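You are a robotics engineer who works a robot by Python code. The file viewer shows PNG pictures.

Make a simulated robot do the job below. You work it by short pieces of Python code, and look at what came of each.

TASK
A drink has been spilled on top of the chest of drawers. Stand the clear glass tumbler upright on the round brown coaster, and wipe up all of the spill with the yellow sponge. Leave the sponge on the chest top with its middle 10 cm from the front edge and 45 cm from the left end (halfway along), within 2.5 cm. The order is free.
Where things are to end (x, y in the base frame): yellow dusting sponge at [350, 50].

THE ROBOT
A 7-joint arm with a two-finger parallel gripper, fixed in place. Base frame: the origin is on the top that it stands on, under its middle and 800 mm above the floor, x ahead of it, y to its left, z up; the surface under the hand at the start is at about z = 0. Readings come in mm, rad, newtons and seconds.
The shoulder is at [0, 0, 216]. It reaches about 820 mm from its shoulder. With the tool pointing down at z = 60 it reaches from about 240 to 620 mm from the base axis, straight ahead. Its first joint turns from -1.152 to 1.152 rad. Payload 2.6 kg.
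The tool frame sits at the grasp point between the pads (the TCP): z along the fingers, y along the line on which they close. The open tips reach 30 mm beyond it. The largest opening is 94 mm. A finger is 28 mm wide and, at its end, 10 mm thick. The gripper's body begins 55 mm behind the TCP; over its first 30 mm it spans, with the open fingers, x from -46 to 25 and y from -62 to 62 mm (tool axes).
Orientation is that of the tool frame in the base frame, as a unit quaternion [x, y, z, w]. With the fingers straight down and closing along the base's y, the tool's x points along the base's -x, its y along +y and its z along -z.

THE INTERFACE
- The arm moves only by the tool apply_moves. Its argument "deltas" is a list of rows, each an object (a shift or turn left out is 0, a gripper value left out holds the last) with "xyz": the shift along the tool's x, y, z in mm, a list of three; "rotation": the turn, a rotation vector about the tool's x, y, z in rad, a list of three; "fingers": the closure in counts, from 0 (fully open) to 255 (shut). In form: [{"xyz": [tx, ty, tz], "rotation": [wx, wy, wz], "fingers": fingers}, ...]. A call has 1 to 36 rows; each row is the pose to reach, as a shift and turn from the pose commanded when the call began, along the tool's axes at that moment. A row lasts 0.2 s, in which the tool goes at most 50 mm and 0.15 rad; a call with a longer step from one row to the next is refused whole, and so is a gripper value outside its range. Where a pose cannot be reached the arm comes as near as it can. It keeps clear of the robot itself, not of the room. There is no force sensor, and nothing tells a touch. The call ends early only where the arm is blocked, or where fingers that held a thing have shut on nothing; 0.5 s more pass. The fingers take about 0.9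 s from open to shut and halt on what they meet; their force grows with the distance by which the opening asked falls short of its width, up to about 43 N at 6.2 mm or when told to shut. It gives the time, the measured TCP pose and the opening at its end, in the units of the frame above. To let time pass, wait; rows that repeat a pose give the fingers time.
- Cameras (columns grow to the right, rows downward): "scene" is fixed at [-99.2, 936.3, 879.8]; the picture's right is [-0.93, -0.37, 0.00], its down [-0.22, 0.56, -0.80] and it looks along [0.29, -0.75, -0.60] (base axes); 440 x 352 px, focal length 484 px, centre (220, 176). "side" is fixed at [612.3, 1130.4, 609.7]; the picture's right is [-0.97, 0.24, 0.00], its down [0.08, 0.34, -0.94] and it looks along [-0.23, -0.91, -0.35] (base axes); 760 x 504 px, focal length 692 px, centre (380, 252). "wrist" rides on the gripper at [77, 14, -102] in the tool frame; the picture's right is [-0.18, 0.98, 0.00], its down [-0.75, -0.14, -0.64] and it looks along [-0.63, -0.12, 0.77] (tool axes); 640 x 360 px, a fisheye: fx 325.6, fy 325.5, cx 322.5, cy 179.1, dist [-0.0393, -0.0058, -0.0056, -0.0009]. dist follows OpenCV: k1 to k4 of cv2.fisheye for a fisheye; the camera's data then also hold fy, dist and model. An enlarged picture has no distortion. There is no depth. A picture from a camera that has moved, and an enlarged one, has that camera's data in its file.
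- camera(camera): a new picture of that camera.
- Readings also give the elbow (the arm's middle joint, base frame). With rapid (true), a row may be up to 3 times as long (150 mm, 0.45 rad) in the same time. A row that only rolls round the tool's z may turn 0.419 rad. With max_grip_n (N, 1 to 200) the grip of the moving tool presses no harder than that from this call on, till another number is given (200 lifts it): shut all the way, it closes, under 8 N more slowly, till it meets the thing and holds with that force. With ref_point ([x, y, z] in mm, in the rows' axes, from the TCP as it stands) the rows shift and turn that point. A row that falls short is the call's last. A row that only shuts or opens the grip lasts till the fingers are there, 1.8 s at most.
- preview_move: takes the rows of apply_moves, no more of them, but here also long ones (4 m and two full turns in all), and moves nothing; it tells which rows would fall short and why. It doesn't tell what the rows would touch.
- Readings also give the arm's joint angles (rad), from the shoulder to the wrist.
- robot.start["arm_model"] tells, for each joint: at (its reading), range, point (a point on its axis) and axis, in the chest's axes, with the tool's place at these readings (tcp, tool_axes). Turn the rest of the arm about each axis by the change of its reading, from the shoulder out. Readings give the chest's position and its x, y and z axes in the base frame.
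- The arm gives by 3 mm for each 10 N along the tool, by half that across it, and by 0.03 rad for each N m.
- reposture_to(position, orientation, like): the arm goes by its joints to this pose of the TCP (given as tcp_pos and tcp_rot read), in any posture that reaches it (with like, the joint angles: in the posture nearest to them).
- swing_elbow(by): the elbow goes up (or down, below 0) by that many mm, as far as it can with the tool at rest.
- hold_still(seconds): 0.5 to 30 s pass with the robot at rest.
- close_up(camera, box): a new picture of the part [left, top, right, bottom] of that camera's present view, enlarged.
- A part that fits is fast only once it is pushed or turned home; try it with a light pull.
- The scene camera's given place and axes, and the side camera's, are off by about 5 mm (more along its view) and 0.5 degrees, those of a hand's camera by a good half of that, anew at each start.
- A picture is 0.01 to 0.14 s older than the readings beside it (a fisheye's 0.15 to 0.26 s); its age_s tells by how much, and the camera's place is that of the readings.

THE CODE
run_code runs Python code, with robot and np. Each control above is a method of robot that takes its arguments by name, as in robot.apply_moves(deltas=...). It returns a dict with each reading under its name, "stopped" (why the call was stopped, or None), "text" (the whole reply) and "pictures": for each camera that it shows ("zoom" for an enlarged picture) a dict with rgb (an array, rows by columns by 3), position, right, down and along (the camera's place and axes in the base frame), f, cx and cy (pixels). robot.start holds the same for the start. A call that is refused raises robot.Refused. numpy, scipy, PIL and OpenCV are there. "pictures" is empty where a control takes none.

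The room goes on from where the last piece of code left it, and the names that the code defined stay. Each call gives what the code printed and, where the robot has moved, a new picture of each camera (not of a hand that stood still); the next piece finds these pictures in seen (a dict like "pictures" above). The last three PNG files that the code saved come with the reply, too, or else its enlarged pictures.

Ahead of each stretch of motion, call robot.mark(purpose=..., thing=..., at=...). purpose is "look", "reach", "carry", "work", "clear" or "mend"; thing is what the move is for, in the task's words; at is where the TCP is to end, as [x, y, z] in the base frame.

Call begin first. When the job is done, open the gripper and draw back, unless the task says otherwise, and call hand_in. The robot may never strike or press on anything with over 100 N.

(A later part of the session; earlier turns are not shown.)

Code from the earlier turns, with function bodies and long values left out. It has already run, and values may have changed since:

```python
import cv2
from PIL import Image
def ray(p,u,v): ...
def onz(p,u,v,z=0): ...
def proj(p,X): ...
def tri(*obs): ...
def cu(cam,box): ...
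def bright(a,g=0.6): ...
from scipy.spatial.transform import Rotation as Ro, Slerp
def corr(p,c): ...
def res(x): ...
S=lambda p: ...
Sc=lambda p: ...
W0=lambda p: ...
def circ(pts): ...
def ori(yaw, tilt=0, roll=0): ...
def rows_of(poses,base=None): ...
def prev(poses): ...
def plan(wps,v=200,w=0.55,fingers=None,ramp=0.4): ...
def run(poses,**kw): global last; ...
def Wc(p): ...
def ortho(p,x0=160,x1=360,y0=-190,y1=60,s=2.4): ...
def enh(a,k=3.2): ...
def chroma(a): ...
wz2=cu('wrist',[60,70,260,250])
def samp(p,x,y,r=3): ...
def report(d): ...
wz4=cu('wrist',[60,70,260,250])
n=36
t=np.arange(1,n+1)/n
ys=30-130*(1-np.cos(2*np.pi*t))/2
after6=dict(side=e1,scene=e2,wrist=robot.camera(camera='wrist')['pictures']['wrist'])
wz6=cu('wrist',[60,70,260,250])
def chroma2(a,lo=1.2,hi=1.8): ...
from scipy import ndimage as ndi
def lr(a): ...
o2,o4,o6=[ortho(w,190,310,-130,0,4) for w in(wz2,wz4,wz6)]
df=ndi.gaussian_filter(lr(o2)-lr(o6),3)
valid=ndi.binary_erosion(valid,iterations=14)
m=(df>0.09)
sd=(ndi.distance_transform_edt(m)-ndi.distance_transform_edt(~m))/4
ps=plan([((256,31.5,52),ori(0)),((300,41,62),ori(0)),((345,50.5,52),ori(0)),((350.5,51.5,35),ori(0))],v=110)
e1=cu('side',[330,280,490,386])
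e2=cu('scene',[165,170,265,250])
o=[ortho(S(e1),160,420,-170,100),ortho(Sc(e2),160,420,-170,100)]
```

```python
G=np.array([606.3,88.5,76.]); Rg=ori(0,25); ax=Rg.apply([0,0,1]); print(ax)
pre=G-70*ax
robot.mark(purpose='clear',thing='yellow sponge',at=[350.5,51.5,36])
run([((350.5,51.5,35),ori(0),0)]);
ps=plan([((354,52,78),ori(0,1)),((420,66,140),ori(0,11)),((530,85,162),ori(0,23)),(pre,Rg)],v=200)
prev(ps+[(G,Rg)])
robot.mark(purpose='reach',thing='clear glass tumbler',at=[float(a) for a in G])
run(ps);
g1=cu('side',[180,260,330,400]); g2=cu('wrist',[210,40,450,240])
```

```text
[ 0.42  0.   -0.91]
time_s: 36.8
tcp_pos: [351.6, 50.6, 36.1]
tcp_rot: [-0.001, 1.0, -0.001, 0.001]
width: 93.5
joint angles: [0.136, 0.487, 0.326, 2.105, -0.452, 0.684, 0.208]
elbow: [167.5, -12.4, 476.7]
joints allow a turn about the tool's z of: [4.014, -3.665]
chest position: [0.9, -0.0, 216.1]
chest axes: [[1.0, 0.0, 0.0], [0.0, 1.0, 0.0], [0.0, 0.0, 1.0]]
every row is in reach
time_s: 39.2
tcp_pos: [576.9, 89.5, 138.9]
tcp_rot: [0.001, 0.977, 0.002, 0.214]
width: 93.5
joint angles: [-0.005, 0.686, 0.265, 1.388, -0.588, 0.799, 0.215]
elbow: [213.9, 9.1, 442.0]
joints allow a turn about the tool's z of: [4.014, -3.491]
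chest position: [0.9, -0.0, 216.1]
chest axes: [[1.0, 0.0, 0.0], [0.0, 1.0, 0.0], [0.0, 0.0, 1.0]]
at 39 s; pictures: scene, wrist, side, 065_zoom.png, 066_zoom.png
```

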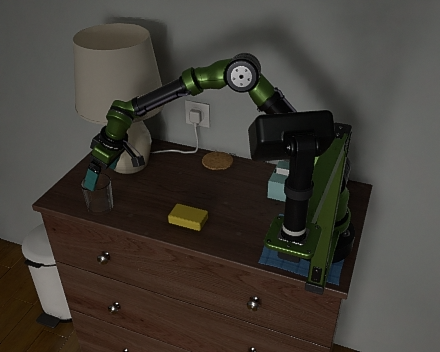

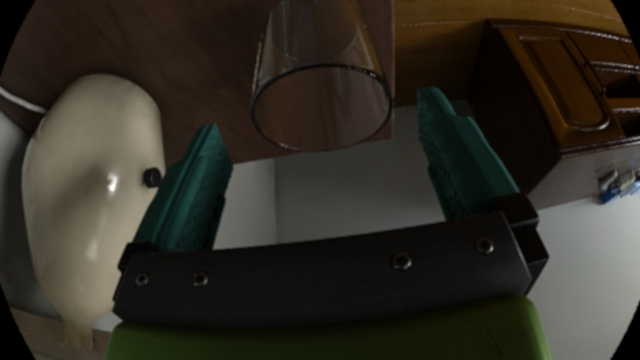

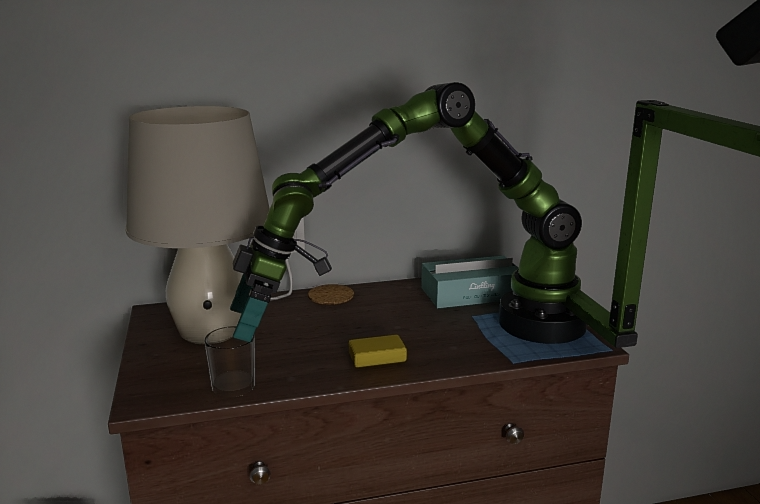

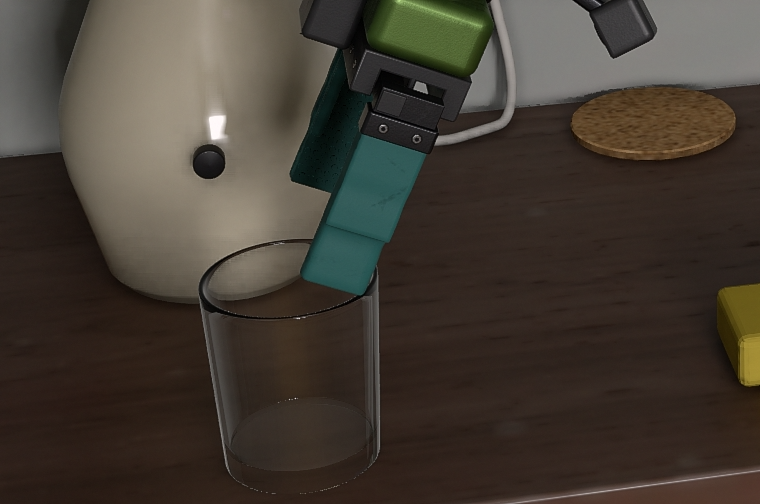

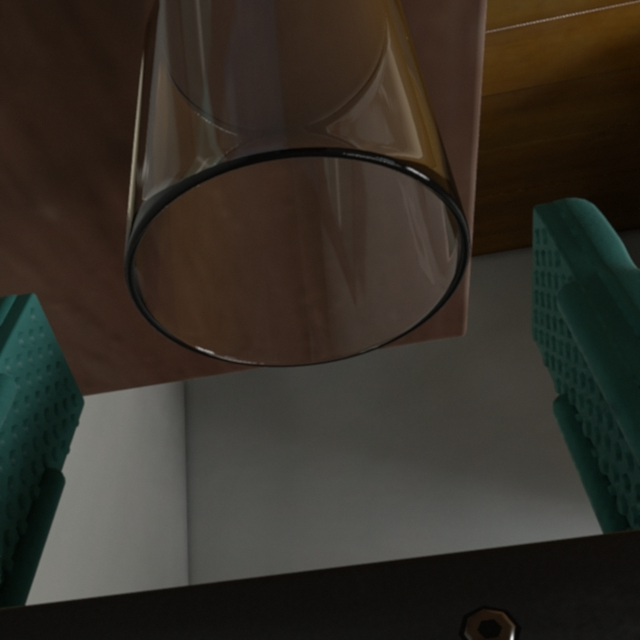

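```python
rim=[(124,265),(471,245),(310,148),(290,367),(170,338),(420,326),(180,182),(420,168)]
for q in(g2,Wc(g2)):
    for z in(90,92,94): print(z,circ([onz(q,u,v,z) for u,v in rim]))
    print('corner',onz(q,467,336))
T=np.array(last['tcp_pos']);Rt=Ro.from_quat(last['tcp_rot'])
tips=np.array([T+Rt.apply(a) for a in[(14,46.75,30),(-14,46.75,30),(14,-46.75,30),(-14,-46.75,30)]])
print(proj(g2,tips),proj(Wc(g2),tips))
print('finger outer corner side',proj(S(g1),np.array([T+Rt.apply(a) for a in[(14,57,30),(-14,57,30),(-14,-47,30)]])))
prev([(G,Rg),((598,87,120),Rg),((500,30,135),ori(-22,25)),((410,-100,130),ori(-58,25)),((383,-215,110),ori(-80,25)),((383,-246,95),ori(-80,25)),((383,-246,81),ori(-80,25)),((376,-208,163),ori(-80,25))])
```

```text
90 (array([608.24,  87.05]), np.float64(39.87020159761227))
92 (array([605.59,  87.33]), np.float64(39.135943741303926))
94 (array([602.95,  87.61]), np.float64(38.401685884986726))
corner [795.92 147.6    0.  ]
90 (array([612.72,  87.26]), np.float64(41.209981504165896))
92 (array([610.03,  87.53]), np.float64(40.465542234402186))
94 (array([607.35,  87.8 ]), np.float64(39.72110296464056))
corner [803.64 150.12   0.  ]
[[547.76 200.39]
 [544.32 330.88]
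 [ 55.22 284.96]
 [104.68 397.72]] [[541.47 189.43]
 [537.77 319.63]
 [ 52.85 271.86]
 [101.76 384.93]]
finger outer corner side [[361.9  302.71]
 [299.89 285.11]
 [289.47 185.84]]
every row is in reach
at 39 s; pictures: scene, wrist, side
```

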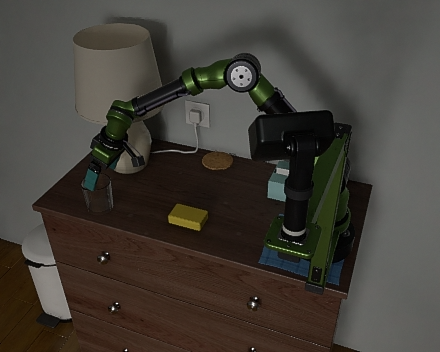

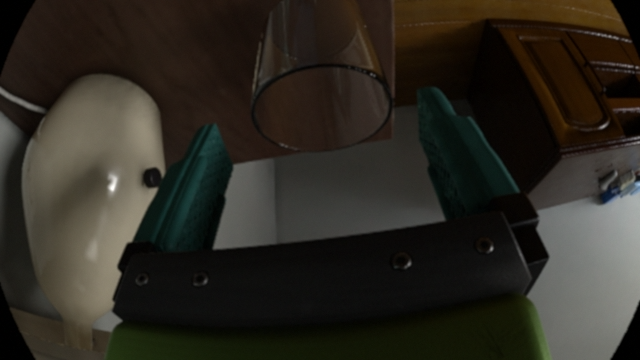

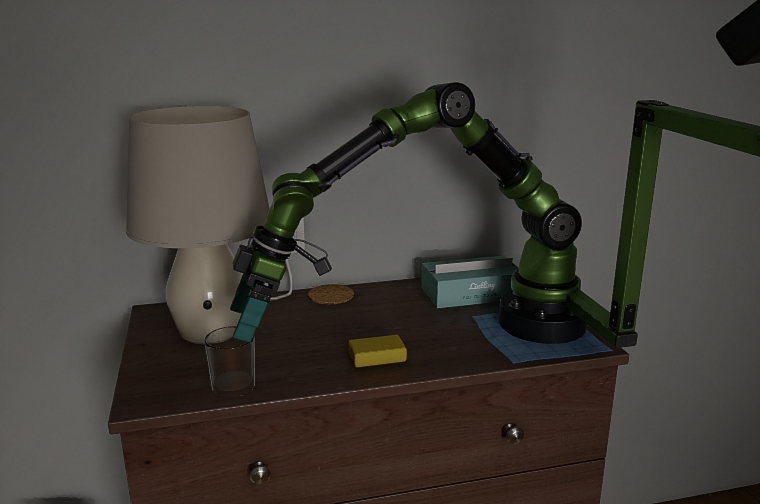

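```python
G=np.array([606.3,88.2,76.])
ps=plan([(G,Rg)],v=100); ps.append((G,Rg,255))
robot.mark(purpose='reach',thing='clear glass tumbler',at=[float(a) for a in G])
run(ps,max_grip_n=20);
gripT=(np.array(last['tcp_pos']),Ro.from_quat(last['tcp_rot']))
g3=cu('side',[180,260,330,400]); g4=cu('wrist',[210,40,450,240]); g5=cu('scene',[60,150,150,222])
```

```text
time_s: 42.1
tcp_pos: [605.9, 89.2, 75.6]
tcp_rot: [-0.002, 0.977, -0.001, 0.215]
width: 82.6
joint angles: [-0.024, 0.871, 0.246, 1.272, -0.628, 0.719, 0.267]
elbow: [254.3, 11.2, 396.3]
joints allow a turn about the tool's z of: [3.84, -3.491]
chest position: [0.9, -0.0, 216.1]
chest axes: [[1.0, 0.0, 0.0], [0.0, 1.0, 0.0], [0.0, 0.0, 1.0]]
at 42 s; pictures: scene, wrist, side, 071_zoom.png, 072_zoom.png, 073_zoom.png
```

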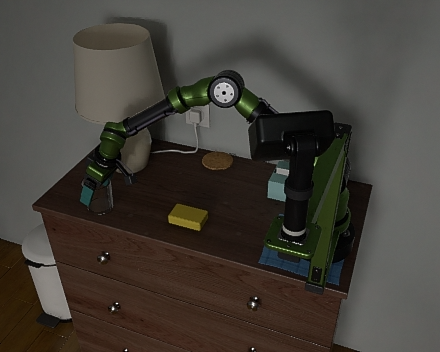

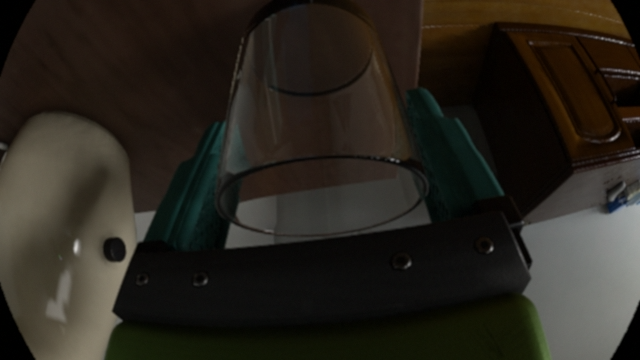

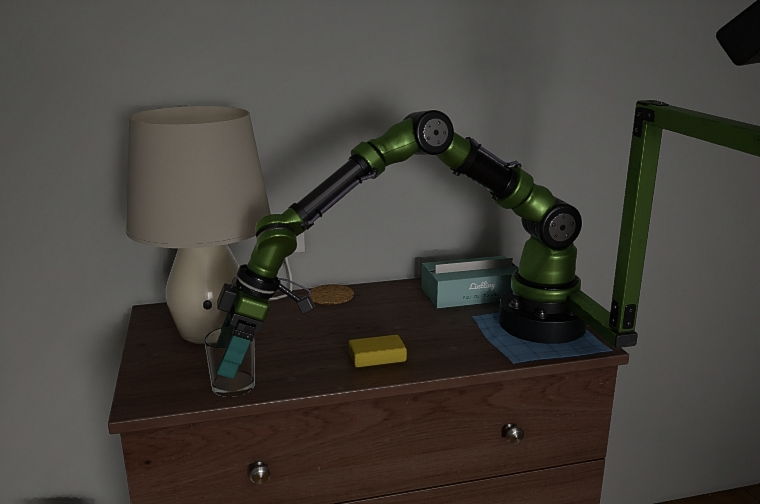

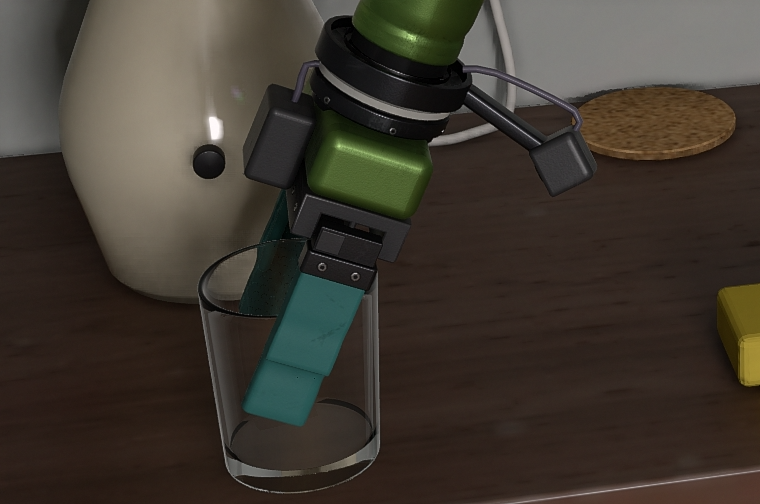

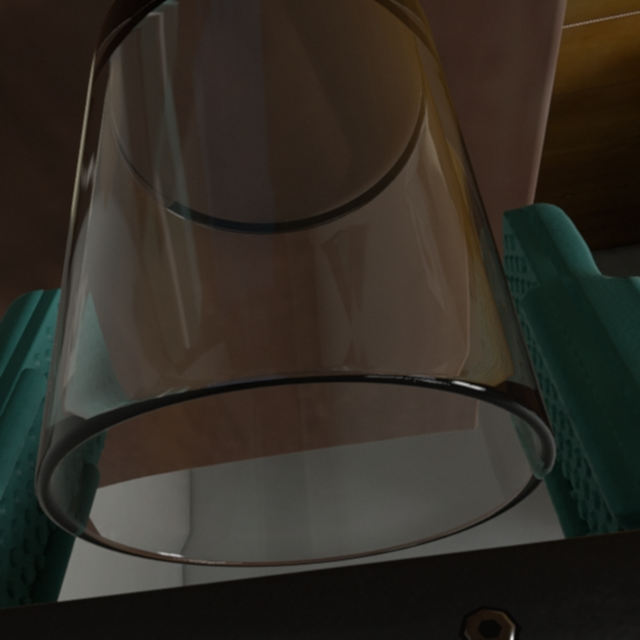

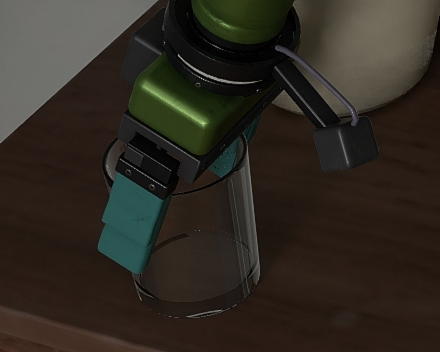

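```python
Rp=ori(-80,25)
ps=plan([((598,86,112),ori(-1,25)),((510,30,132),ori(-24,25)),((418,-100,130),ori(-58,25)),((384,-215,108),Rp)],v=150,w=0.5,ramp=0.6)
prev(ps)
robot.mark(purpose='carry',thing='clear glass tumbler',at=[383,-246,81])
run(ps);
h1=cu('side',[265,200,405,325]); h2=cu('wrist',[210,40,450,240]); h3=cu('scene',[172,110,262,182])
```

```text
every row is in reach
time_s: 44.4
tcp_pos: [473.7, -9.2, 132.2]
tcp_rot: [0.302, 0.928, -0.066, 0.208]
width: 64.0
joint angles: [-0.145, 0.408, -0.054, 1.852, -0.656, 0.691, 0.908]
elbow: [147.4, 21.0, 487.6]
joints allow a turn about the tool's z of: [3.665, -4.189]
chest position: [0.9, -0.0, 216.1]
chest axes: [[1.0, 0.0, 0.0], [0.0, 1.0, 0.0], [0.0, 0.0, 1.0]]
stopped in row 10: the held thing left the tool; the commanded pose is now the measured one
STOPPED stopped in row 10: the held thing left the tool; the commanded pose is now the measured one
at 45 s; pictures: scene, wrist, side, 077_zoom.png, 078_zoom.png, 079_zoom.png
```

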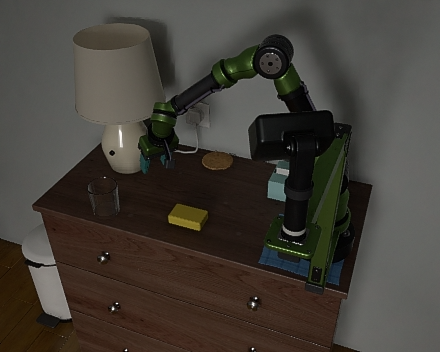

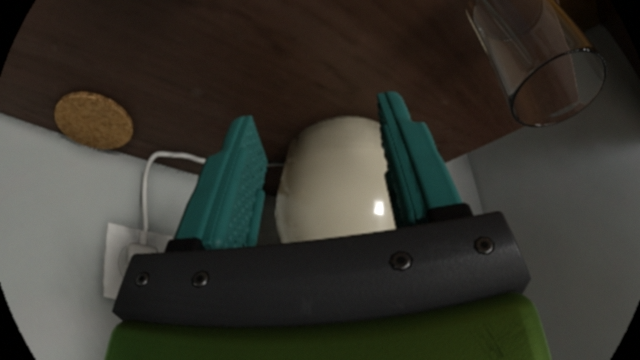

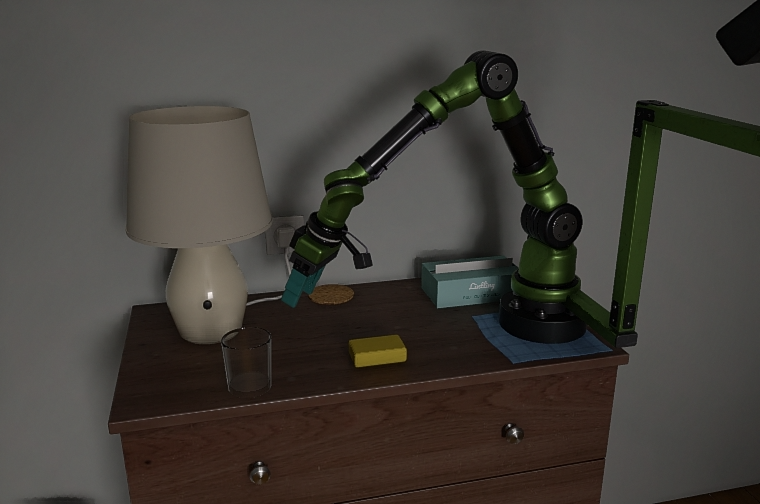

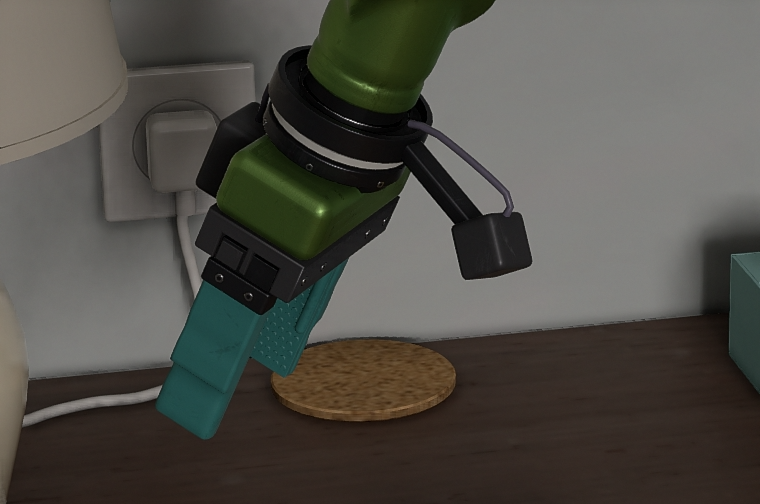

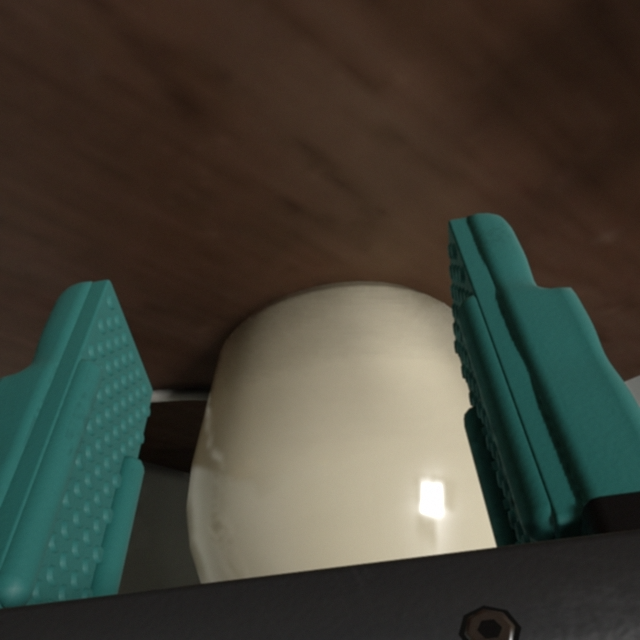

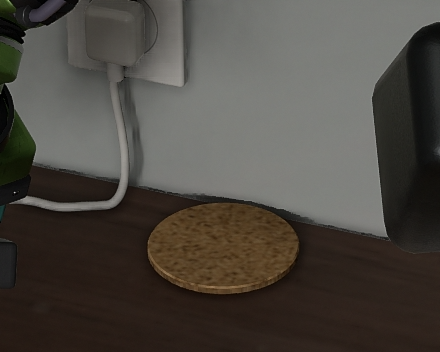

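```python
r=robot.camera(camera='wrist'); print(r['text'])
k1=cu('side',[190,312,316,400]); k2=cu('scene',[66,165,140,224]); k3=cu('wrist',[450,0,620,140]); k4=cu('side',[265,245,355,315]); k5=cu('wrist',[170,100,300,260])
for n,k in(('a',np.hstack([k1['rgb'],k4['rgb']])),('b',k2['rgb']),('c',np.hstack([k3['rgb'],k5['rgb']]))): Image.fromarray(bright(k,0.7)).save(n+'.png')
```

```text
taken
at 47 s; pictures: a.png, b.png, c.png
```

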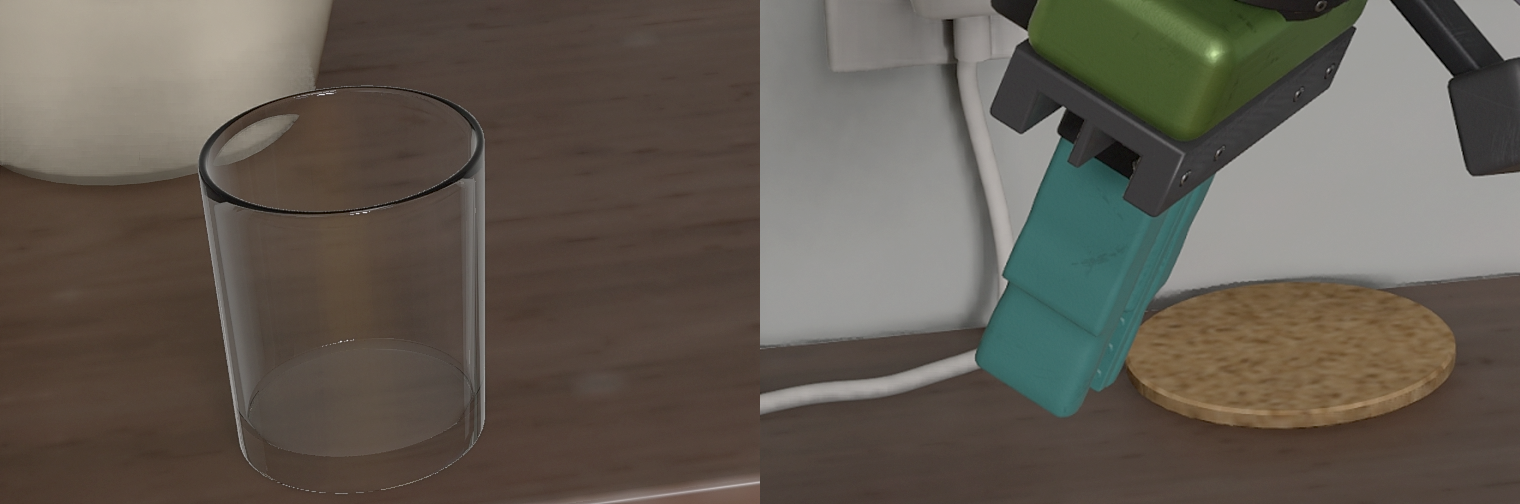

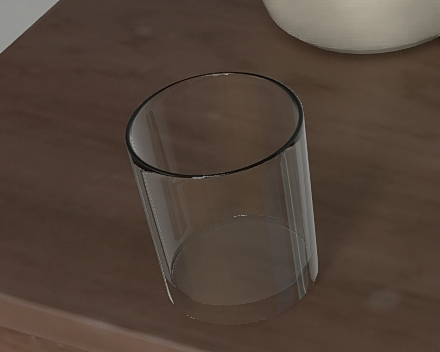

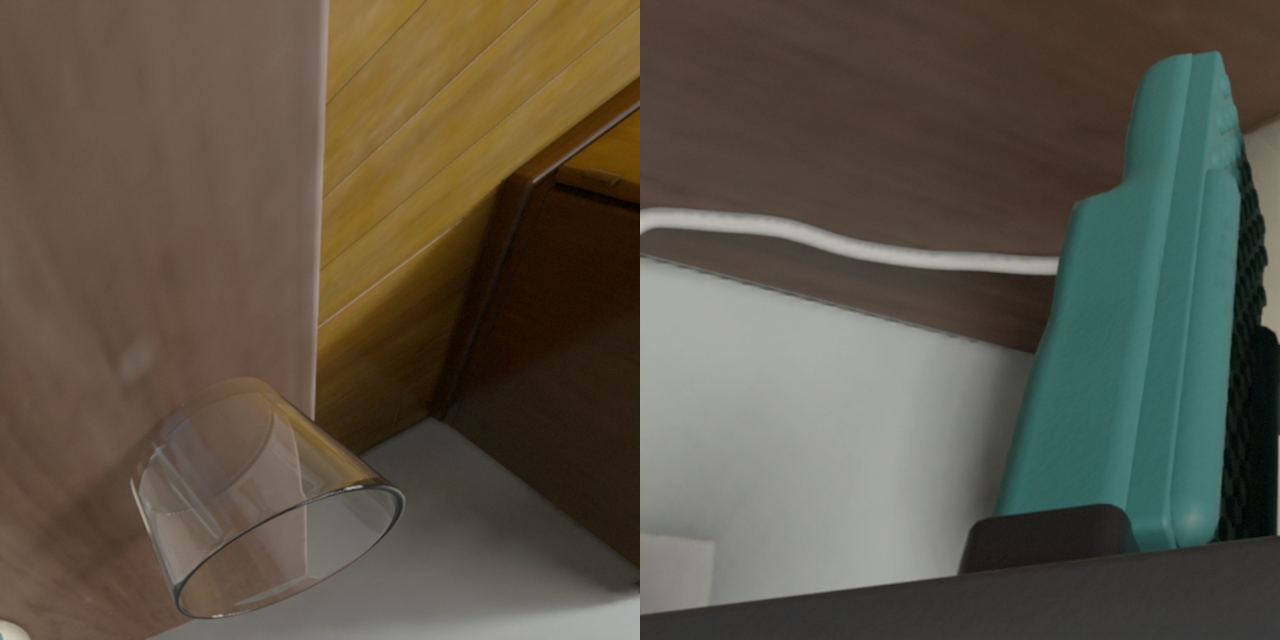

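```python
print('rim',tri((S(k1),342,149),(Sc(k2),215,124)))
print(circ([onz(S(k1),u,v,92) for u,v in[(198,168),(485,135),(360,85),(320,214)]]),circ([onz(Sc(k2),u,v,92) for u,v in[(125,135),(304,114),(222,72),(203,178)]]))
print(circ([onz(S(k1),u,v,0) for u,v in[(243,455),(280,483),(340,493),(420,480),(483,432)]]))
for q in(k3,Wc(k3)): print(circ([onz(q,u,v,92) for u,v in[(174,598),(406,500),(370,483),(215,618),(330,578),(260,520)]]))
def tocam(p,T,R):
    q=dict(p);q['position']=R.inv().apply(p['position']-T)
    for k in('right','down','along'):q[k]=R.inv().apply(p[k])
    return q
def onx(p,u,v,x):
    o,d=ray(p,u,v);return o+d*(x-o[0])/d[0]
q=tocam(g2,T,Rt)
print('g2 right finger near tip',onx(q,533,207,14),'rib start',onx(q,557,300,11),'far tip',onx(q,533,340,-14),'far rib start',onx(q,555,402,-11),'far rib',onx(q,604,532,-11))
print('g2 left near tip',onx(q,35,293,14),'rib start',onx(q,18,380,11),'far tip',onx(q,84,402,-14),'far rib',onx(q,64,478,-11),onx(q,24,603,-11))
q=tocam(h2,np.array(last['tcp_pos']),Ro.from_quat(last['tcp_rot']))
print('h2 left near tip',onx(q,110,281,14),'rib start',onx(q,100,368,11),'rib end',onx(q,28,595,11),'far tip',onx(q,152,392,-14),'far rib',onx(q,144,465,-11),onx(q,120,595,-11))
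print('h2 right near tip',onx(q,450,221,14),'rib start',onx(q,465,302,11),'rib end',onx(q,528,525,11),'far tip',onx(q,455,345,-14),'far rib',onx(q,465,415,-11),onx(q,496,545,-11))
q=tocam(g4,*gripT)
rim4=[(35,482),(556,448),(330,372),(230,566),(100,545),(450,532),(120,408),(480,387)]
for z in (90,92,94): print(z,circ([onz(g4,u,v,z) for u,v in rim4]))
```

```text
rim (array([580.,  99.,  93.]), [0.3, 0.3])
(array([579.96,  95.4 ]), np.float64(40.02615352534132)) (array([580.71,  98.04]), np.float64(39.8881954538453))
(array([579.91,  94.28]), np.float64(35.51676871313498))
(array([576.33,  97.56]), np.float64(39.86424736403262))
(array([581.58,  99.21]), np.float64(41.15866955468489))
g2 right finger near tip [14.   43.78 28.38] rib start [11.   41.25  1.73] far tip [-14.    43.9   27.41] far rib start [-11.    42.12   3.75] far rib [-11.    41.32 -26.59]
g2 left near tip [ 14.   -50.34  28.04] rib start [ 11.   -47.65   3.06] far tip [-14.   -51.36  29.55] far rib [-11.   -47.85   1.81] [-11.   -47.37 -26.81]
h2 left near tip [ 14.   -36.62  31.46] rib start [ 11.   -34.33   5.47] rib end [ 11.   -33.47 -43.16] far tip [-14.   -36.95  31.82] far rib [-11.   -33.33   4.1 ] [-11.   -32.34 -26.51]
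h2 right near tip [14.   29.9  32.04] rib start [11.   28.52  7.95] rib end [ 11.    27.38 -41.87] far tip [-14.    29.34  32.04] far rib [-11.    27.1    5.37] [-11.    26.53 -25.63]
90 (array([612.99,  85.01]), np.float64(42.47269295354985))
92 (array([607.7 ,  85.77]), np.float64(40.61393177396356))
94 (array([602.41,  86.54]), np.float64(38.75517059437015))
at 47 s; pictures: none, as the robot has not moved
```

```python
Rg=ori(-36,7); ax=Rg.apply([0,0,1]); rimc=np.array([580.3,97.3,92.])
G=rimc+35*ax; pre=rimc-48*ax; print(G,pre)
ps=plan([((520,40,160),ori(-36,16)),((566,94,162),ori(-36,8)),(pre,Rg)],v=140,fingers=0)
Rp=ori(-88,7)
prev(ps+[(G,Rg),(G+[0,0,20],Rg),((480,-30,80),ori(-55,7)),((383,-248,75),Rp),((383,-248,62),Rp),((383,-235,170),Rp)])
robot.mark(purpose='mend',thing='clear glass tumbler',at=[float(a) for a in G])
run(ps,max_grip_n=200);
g1=cu('side',[180,260,330,400]); g2=cu('wrist',[210,40,450,240]); g6=cu('side',[190,150,360,300])
```

```text
[583.75  94.79  57.26] [575.57 100.74 139.64]
every row is in reach
time_s: 49.6
tcp_pos: [573.1, 101.2, 139.0]
tcp_rot: [0.307, 0.95, -0.018, 0.057]
width: 93.8
joint angles: [-0.173, 0.897, 0.07, 0.927, -0.578, 1.475, 0.457]
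elbow: [256.4, 46.6, 386.8]
joints allow a turn about the tool's z of: [3.665, -3.665]
chest position: [0.9, -0.0, 216.1]
chest axes: [[1.0, 0.0, 0.0], [0.0, 1.0, 0.0], [0.0, 0.0, 1.0]]
at 50 s; pictures: scene, wrist, side, 089_zoom.png, 090_zoom.png, 091_zoom.png
```

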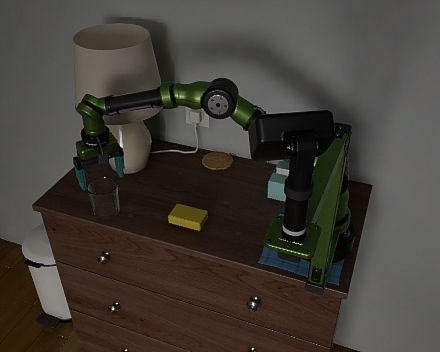

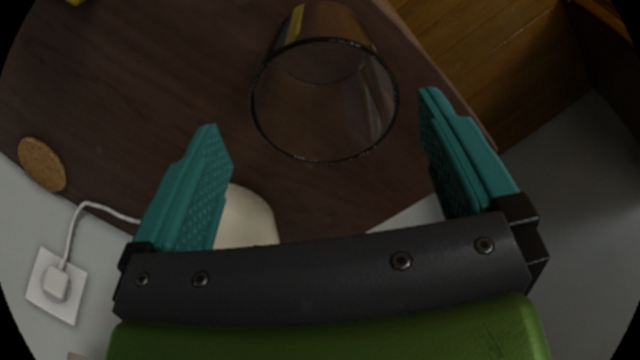

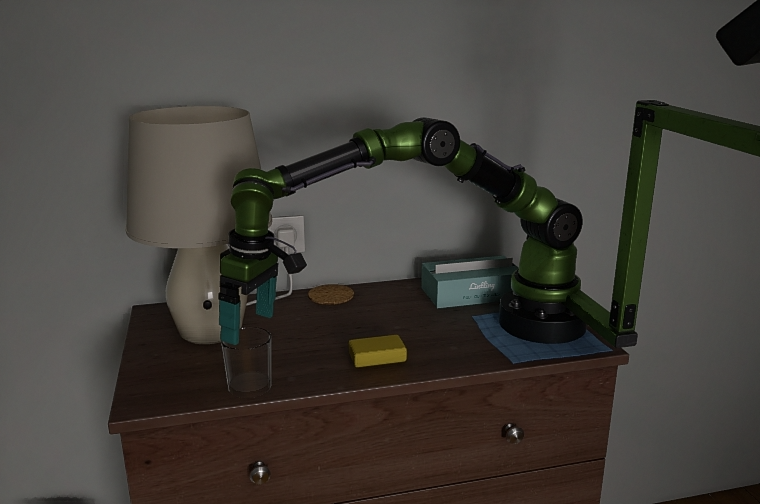

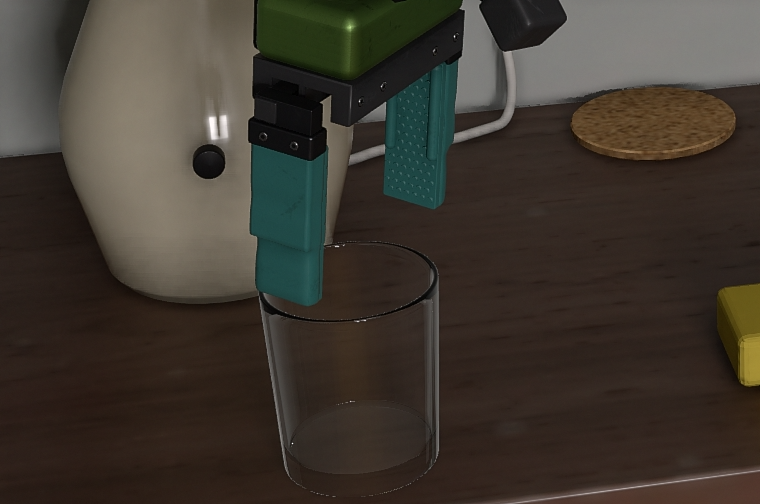

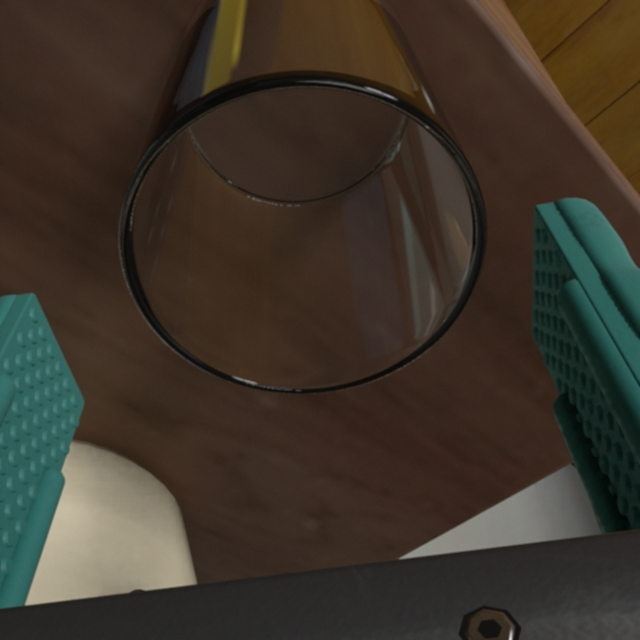

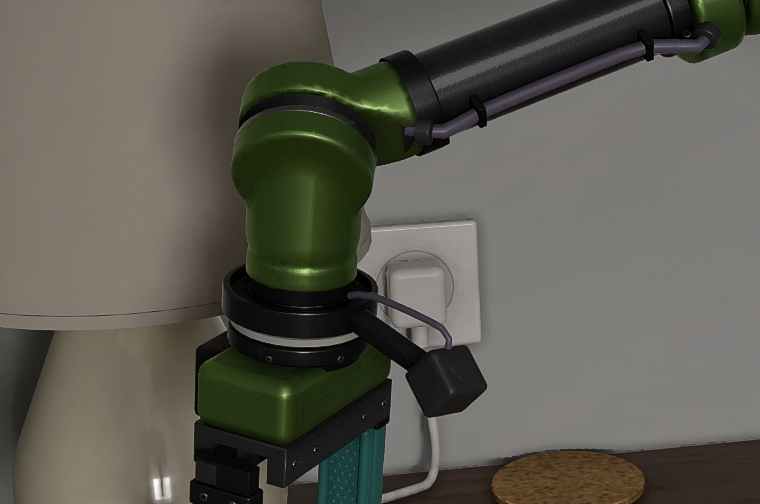

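```python
T=np.array(last['tcp_pos']);Rt=Ro.from_quat(last['tcp_rot'])
rim=[(118,235),(486,228),(300,71),(295,393),(160,338),(440,340),(170,123),(435,122)]
q=tocam(g2,T,Rt)
tp=np.array([onx(q,535,207,14),onx(q,534,338,-14),onx(q,35,293,14),onx(q,84,402,-14)]);print(tp,tp.mean(0))
for q in(g2,Wc(g2)):
    for z in(90,92,94):
        c,r=circ([onz(q,u,v,z) for u,v in rim]); print(z,c,round(r,1),'tool',Rt.inv().apply(np.r_[c,z]-T))
print('pred side',proj(S(g1),np.array([T+Rt.apply(a) for a in[(14,57,30),(-14,57,30),(-14,-47,30),(14,-47,30)]])))
```

```text
[[ 14.    44.64  23.91]
 [-14.    44.98  24.55]
 [ 14.   -47.79  23.85]
 [-14.   -49.22  26.13]] [ 0.   -1.85 24.61]
90 [579.96  97.23] 40.2 tool [-1.98  0.76 49.59]
92 [578.98  98.17] 39.7 tool [-0.88  0.95 47.45]
94 [577.99  99.11] 39.1 tool [ 0.22  1.14 45.3 ]
90 [582.7   95.69] 41.1 tool [-5.08  1.11 49.96]
92 [581.69  96.64] 40.6 tool [-3.96  1.29 47.82]
94 [580.69  97.58] 40.0 tool [-2.84  1.47 45.67]
pred side [[312.29 312.54]
 [256.51 294.41]
 [383.84 197.95]
 [436.2  213.95]]
at 50 s; pictures: none, as the robot has not moved
```

```python
rimc=np.array([582.3,98.,92.]); G=rimc+34*ax
ps=plan([(rimc-28*ax,Rg),(G,Rg)],v=90); ps.append((G,Rg,255))
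robot.mark(purpose='mend',thing='clear glass tumbler',at=[float(a) for a in G])
run(ps);
gripT=(np.array(last['tcp_pos']),Ro.from_quat(last['tcp_rot']))
g3=cu('side',[180,270,330,410]); g4=cu('wrist',[190,20,470,260]); g5=cu('scene',[60,150,150,222])
```

```text
time_s: 52.4
tcp_pos: [585.8, 96.5, 57.9]
tcp_rot: [0.307, 0.95, -0.019, 0.057]
width: 80.4
joint angles: [-0.159, 1.028, 0.073, 0.948, -0.529, 1.285, 0.536]
elbow: [274.4, 49.2, 350.5]
joints allow a turn about the tool's z of: [3.142, -3.665]
chest position: [0.9, -0.0, 216.1]
chest axes: [[1.0, 0.0, 0.0], [0.0, 1.0, 0.0], [0.0, 0.0, 1.0]]
at 52 s; pictures: scene, wrist, side, 094_zoom.png, 095_zoom.png, 096_zoom.png
```

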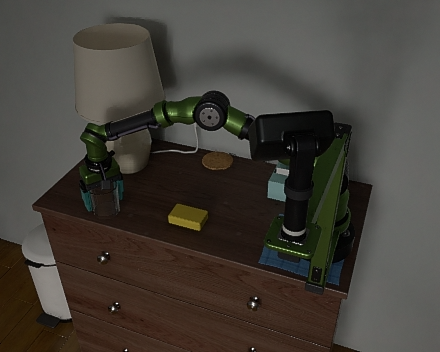

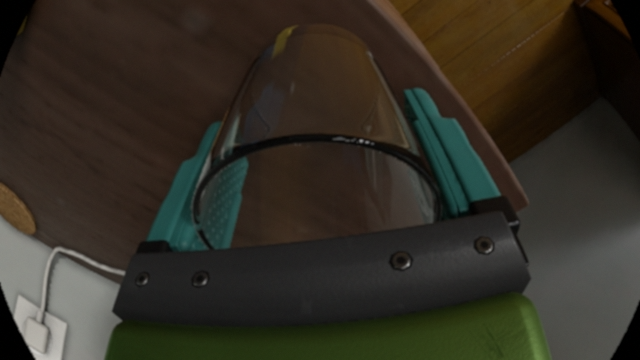

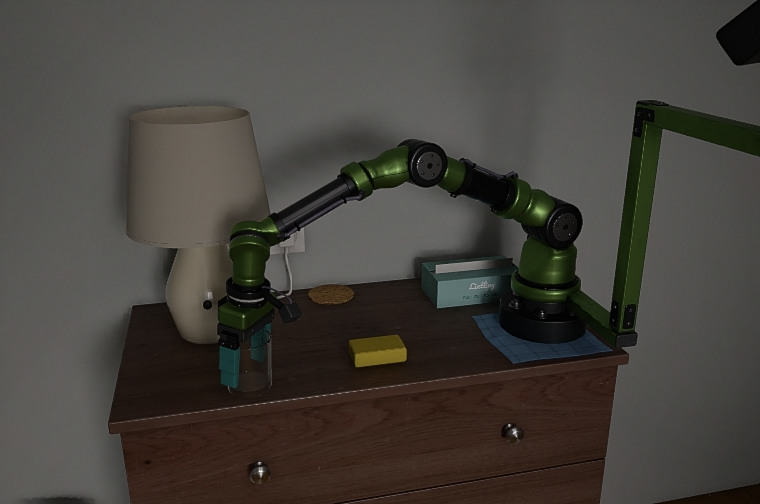

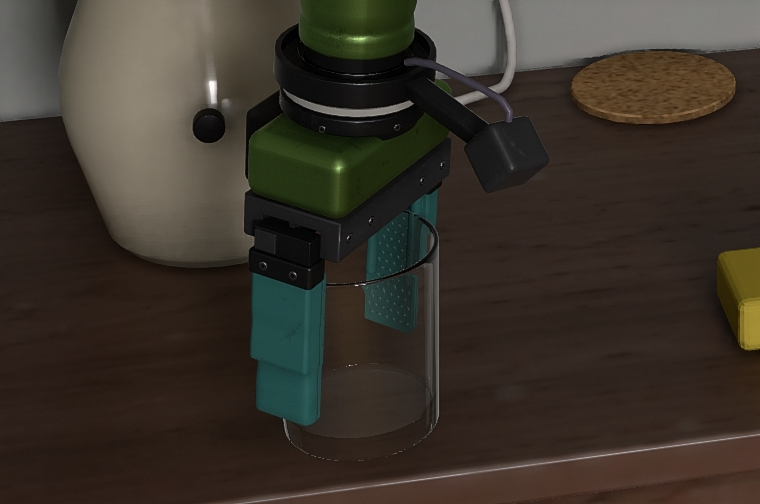

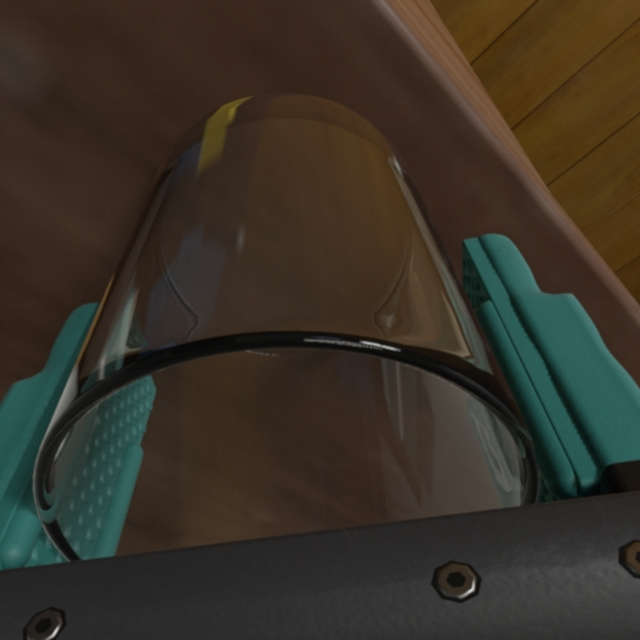

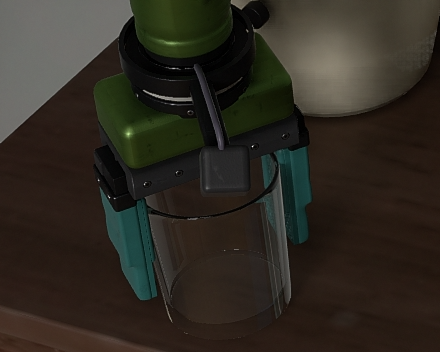

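```python
ps=plan([(G+[-1,-1,11],Rg),(G+[-14,-14,18],ori(-38,7))],v=50)
robot.mark(purpose='carry',thing='clear glass tumbler',at=[383,-249,63])
run(ps);
g7=cu('wrist',[190,20,470,260]); g8=cu('side',[190,270,340,410])
Image.fromarray(bright(np.hstack([g4['rgb'],g7['rgb']]),0.7)).save('a.png');Image.fromarray(bright(g8['rgb'],0.7)).save('b.png')
```

```text
time_s: 54.0
tcp_pos: [570.5, 81.9, 75.3]
tcp_rot: [0.323, 0.945, -0.019, 0.057]
width: 80.4
joint angles: [-0.14, 0.935, 0.066, 1.065, -0.511, 1.255, 0.562]
elbow: [263.6, 40.4, 379.4]
joints allow a turn about the tool's z of: [3.316, -3.665]
chest position: [0.9, -0.0, 216.1]
chest axes: [[1.0, 0.0, 0.0], [0.0, 1.0, 0.0], [0.0, 0.0, 1.0]]
at 54 s; pictures: scene, wrist, side, a.png, b.png
```

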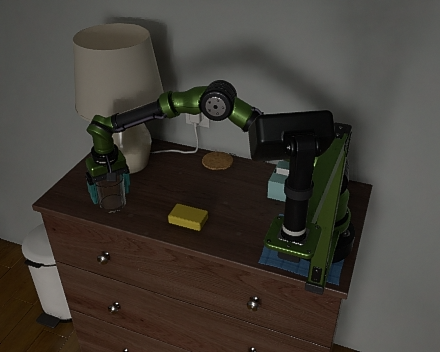

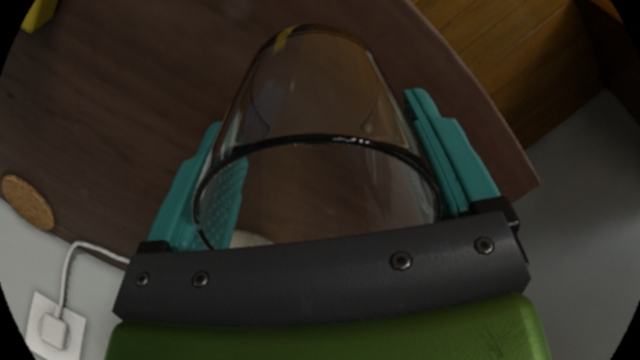

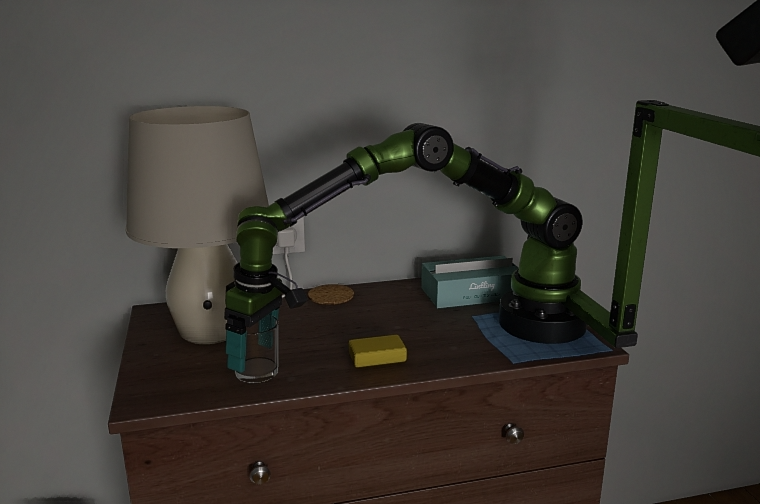

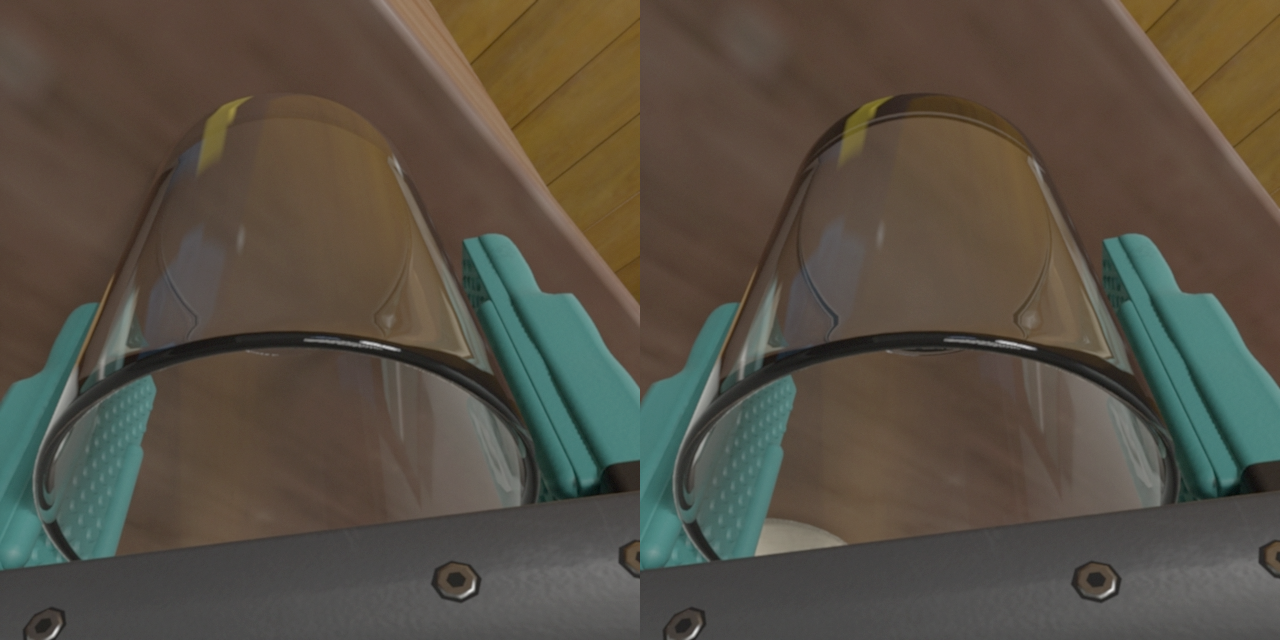

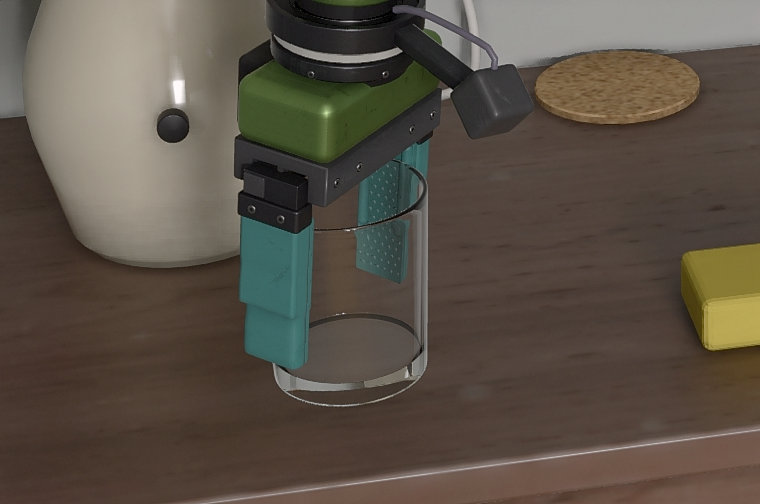

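```python
Rp=ori(-80,7)
ps=plan([((480,8,80),ori(-52,7)),((412,-92,80),ori(-68,7)),((385,-212,77),Rp)],v=130,ramp=0.6)
prev(ps)
robot.mark(purpose='carry',thing='clear glass tumbler',at=[383,-249,63])
run(ps);
h1=cu('side',[255,190,405,325]); h2=cu('wrist',[190,20,470,260]); h3=cu('scene',[167,100,272,184])
```

```text
every row is in reach
time_s: 57.7
tcp_pos: [383.9, -211.9, 76.0]
tcp_rot: [0.641, 0.765, -0.042, 0.046]
width: 80.4
joint angles: [0.346, 0.534, -0.143, 1.803, -0.269, 0.857, 0.733]
elbow: [168.5, -66.9, 468.0]
joints allow a turn about the tool's z of: [4.189, -4.189]
chest position: [0.9, -0.0, 216.1]
chest axes: [[1.0, 0.0, 0.0], [0.0, 1.0, 0.0], [0.0, 0.0, 1.0]]
at 58 s; pictures: scene, wrist, side, 104_zoom.png, 105_zoom.png, 106_zoom.png
```

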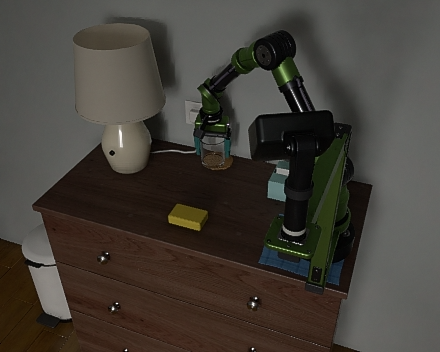

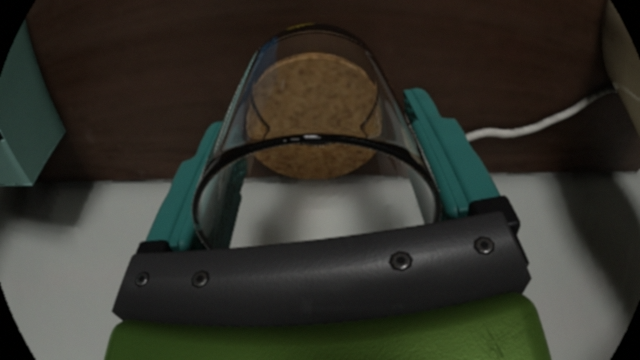

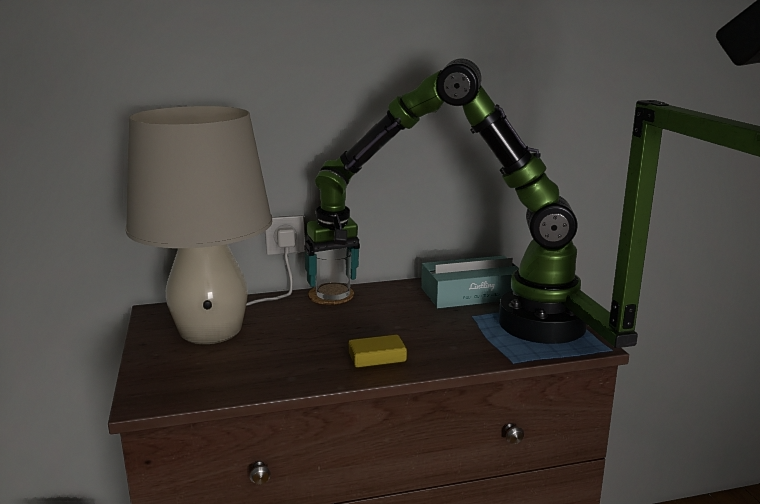

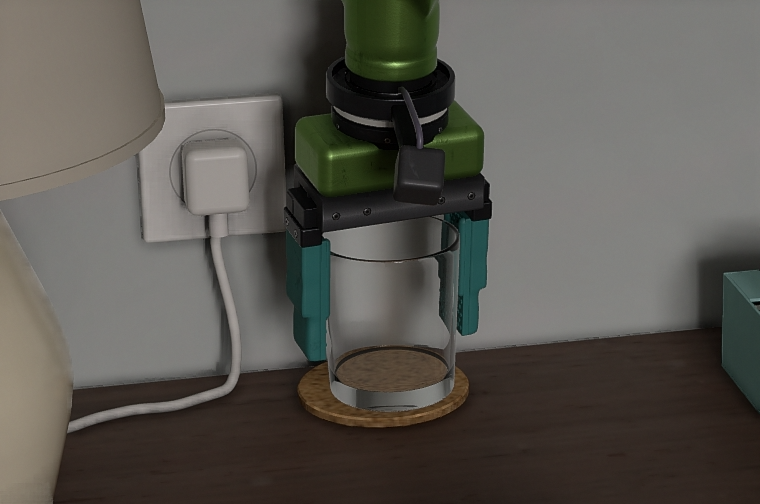

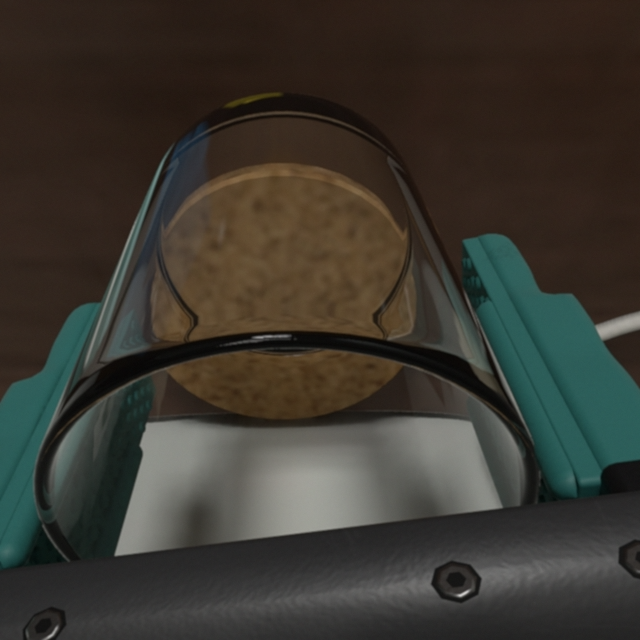

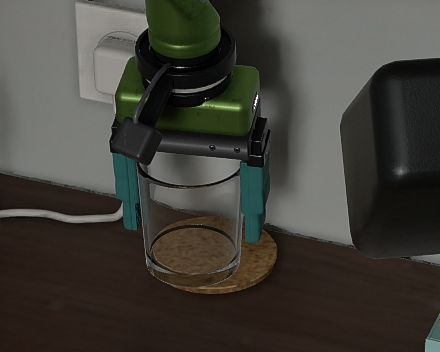

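```python
print('glass bottom',tri((S(h1),393,387),(Sc(h3),195,260)))
for q in(h2,Wc(h2)): print('coaster',circ([onz(q,u,v,6) for u,v in[(175,378),(220,410),(280,420),(340,410),(398,372),(280,174)]]),'wall',onz(q,180,419),onz(q,440,417))
ps=plan([((384,-241,75),Rp),((383.6,-248,71),Rp),((383.6,-248.3,63),Rp)],v=40,ramp=0.5)
robot.mark(purpose='carry',thing='clear glass tumbler',at=[383.6,-248.3,63])
run(ps);
h4=cu('side',[265,225,395,320]); h5=cu('wrist',[190,20,470,260]); h6=cu('scene',[177,115,257,179])
```

```text
glass bottom (array([ 381.9, -210.5,   19.5]), [0.3, 0.3])
coaster (array([ 378.88, -249.77]), np.float64(48.60912211841801)) wall [ 336.5 -303.7    0. ] [ 440.74 -305.4     0.  ]
coaster (array([ 379.87, -253.39]), np.float64(49.700065477756354)) wall [ 336.93 -308.73    0.  ] [ 443.29 -310.03    0.  ]
time_s: 59.8
tcp_pos: [383.8, -247.2, 63.2]
tcp_rot: [0.64, 0.766, -0.041, 0.047]
width: 80.4
joint angles: [0.426, 0.6, -0.141, 1.738, -0.244, 0.845, 0.649]
elbow: [179.8, -88.6, 457.1]
joints allow a turn about the tool's z of: [4.189, -4.014]
chest position: [0.9, -0.0, 216.1]
chest axes: [[1.0, 0.0, 0.0], [0.0, 1.0, 0.0], [0.0, 0.0, 1.0]]
at 60 s; pictures: scene, wrist, side, 109_zoom.png, 110_zoom.png, 111_zoom.png
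```

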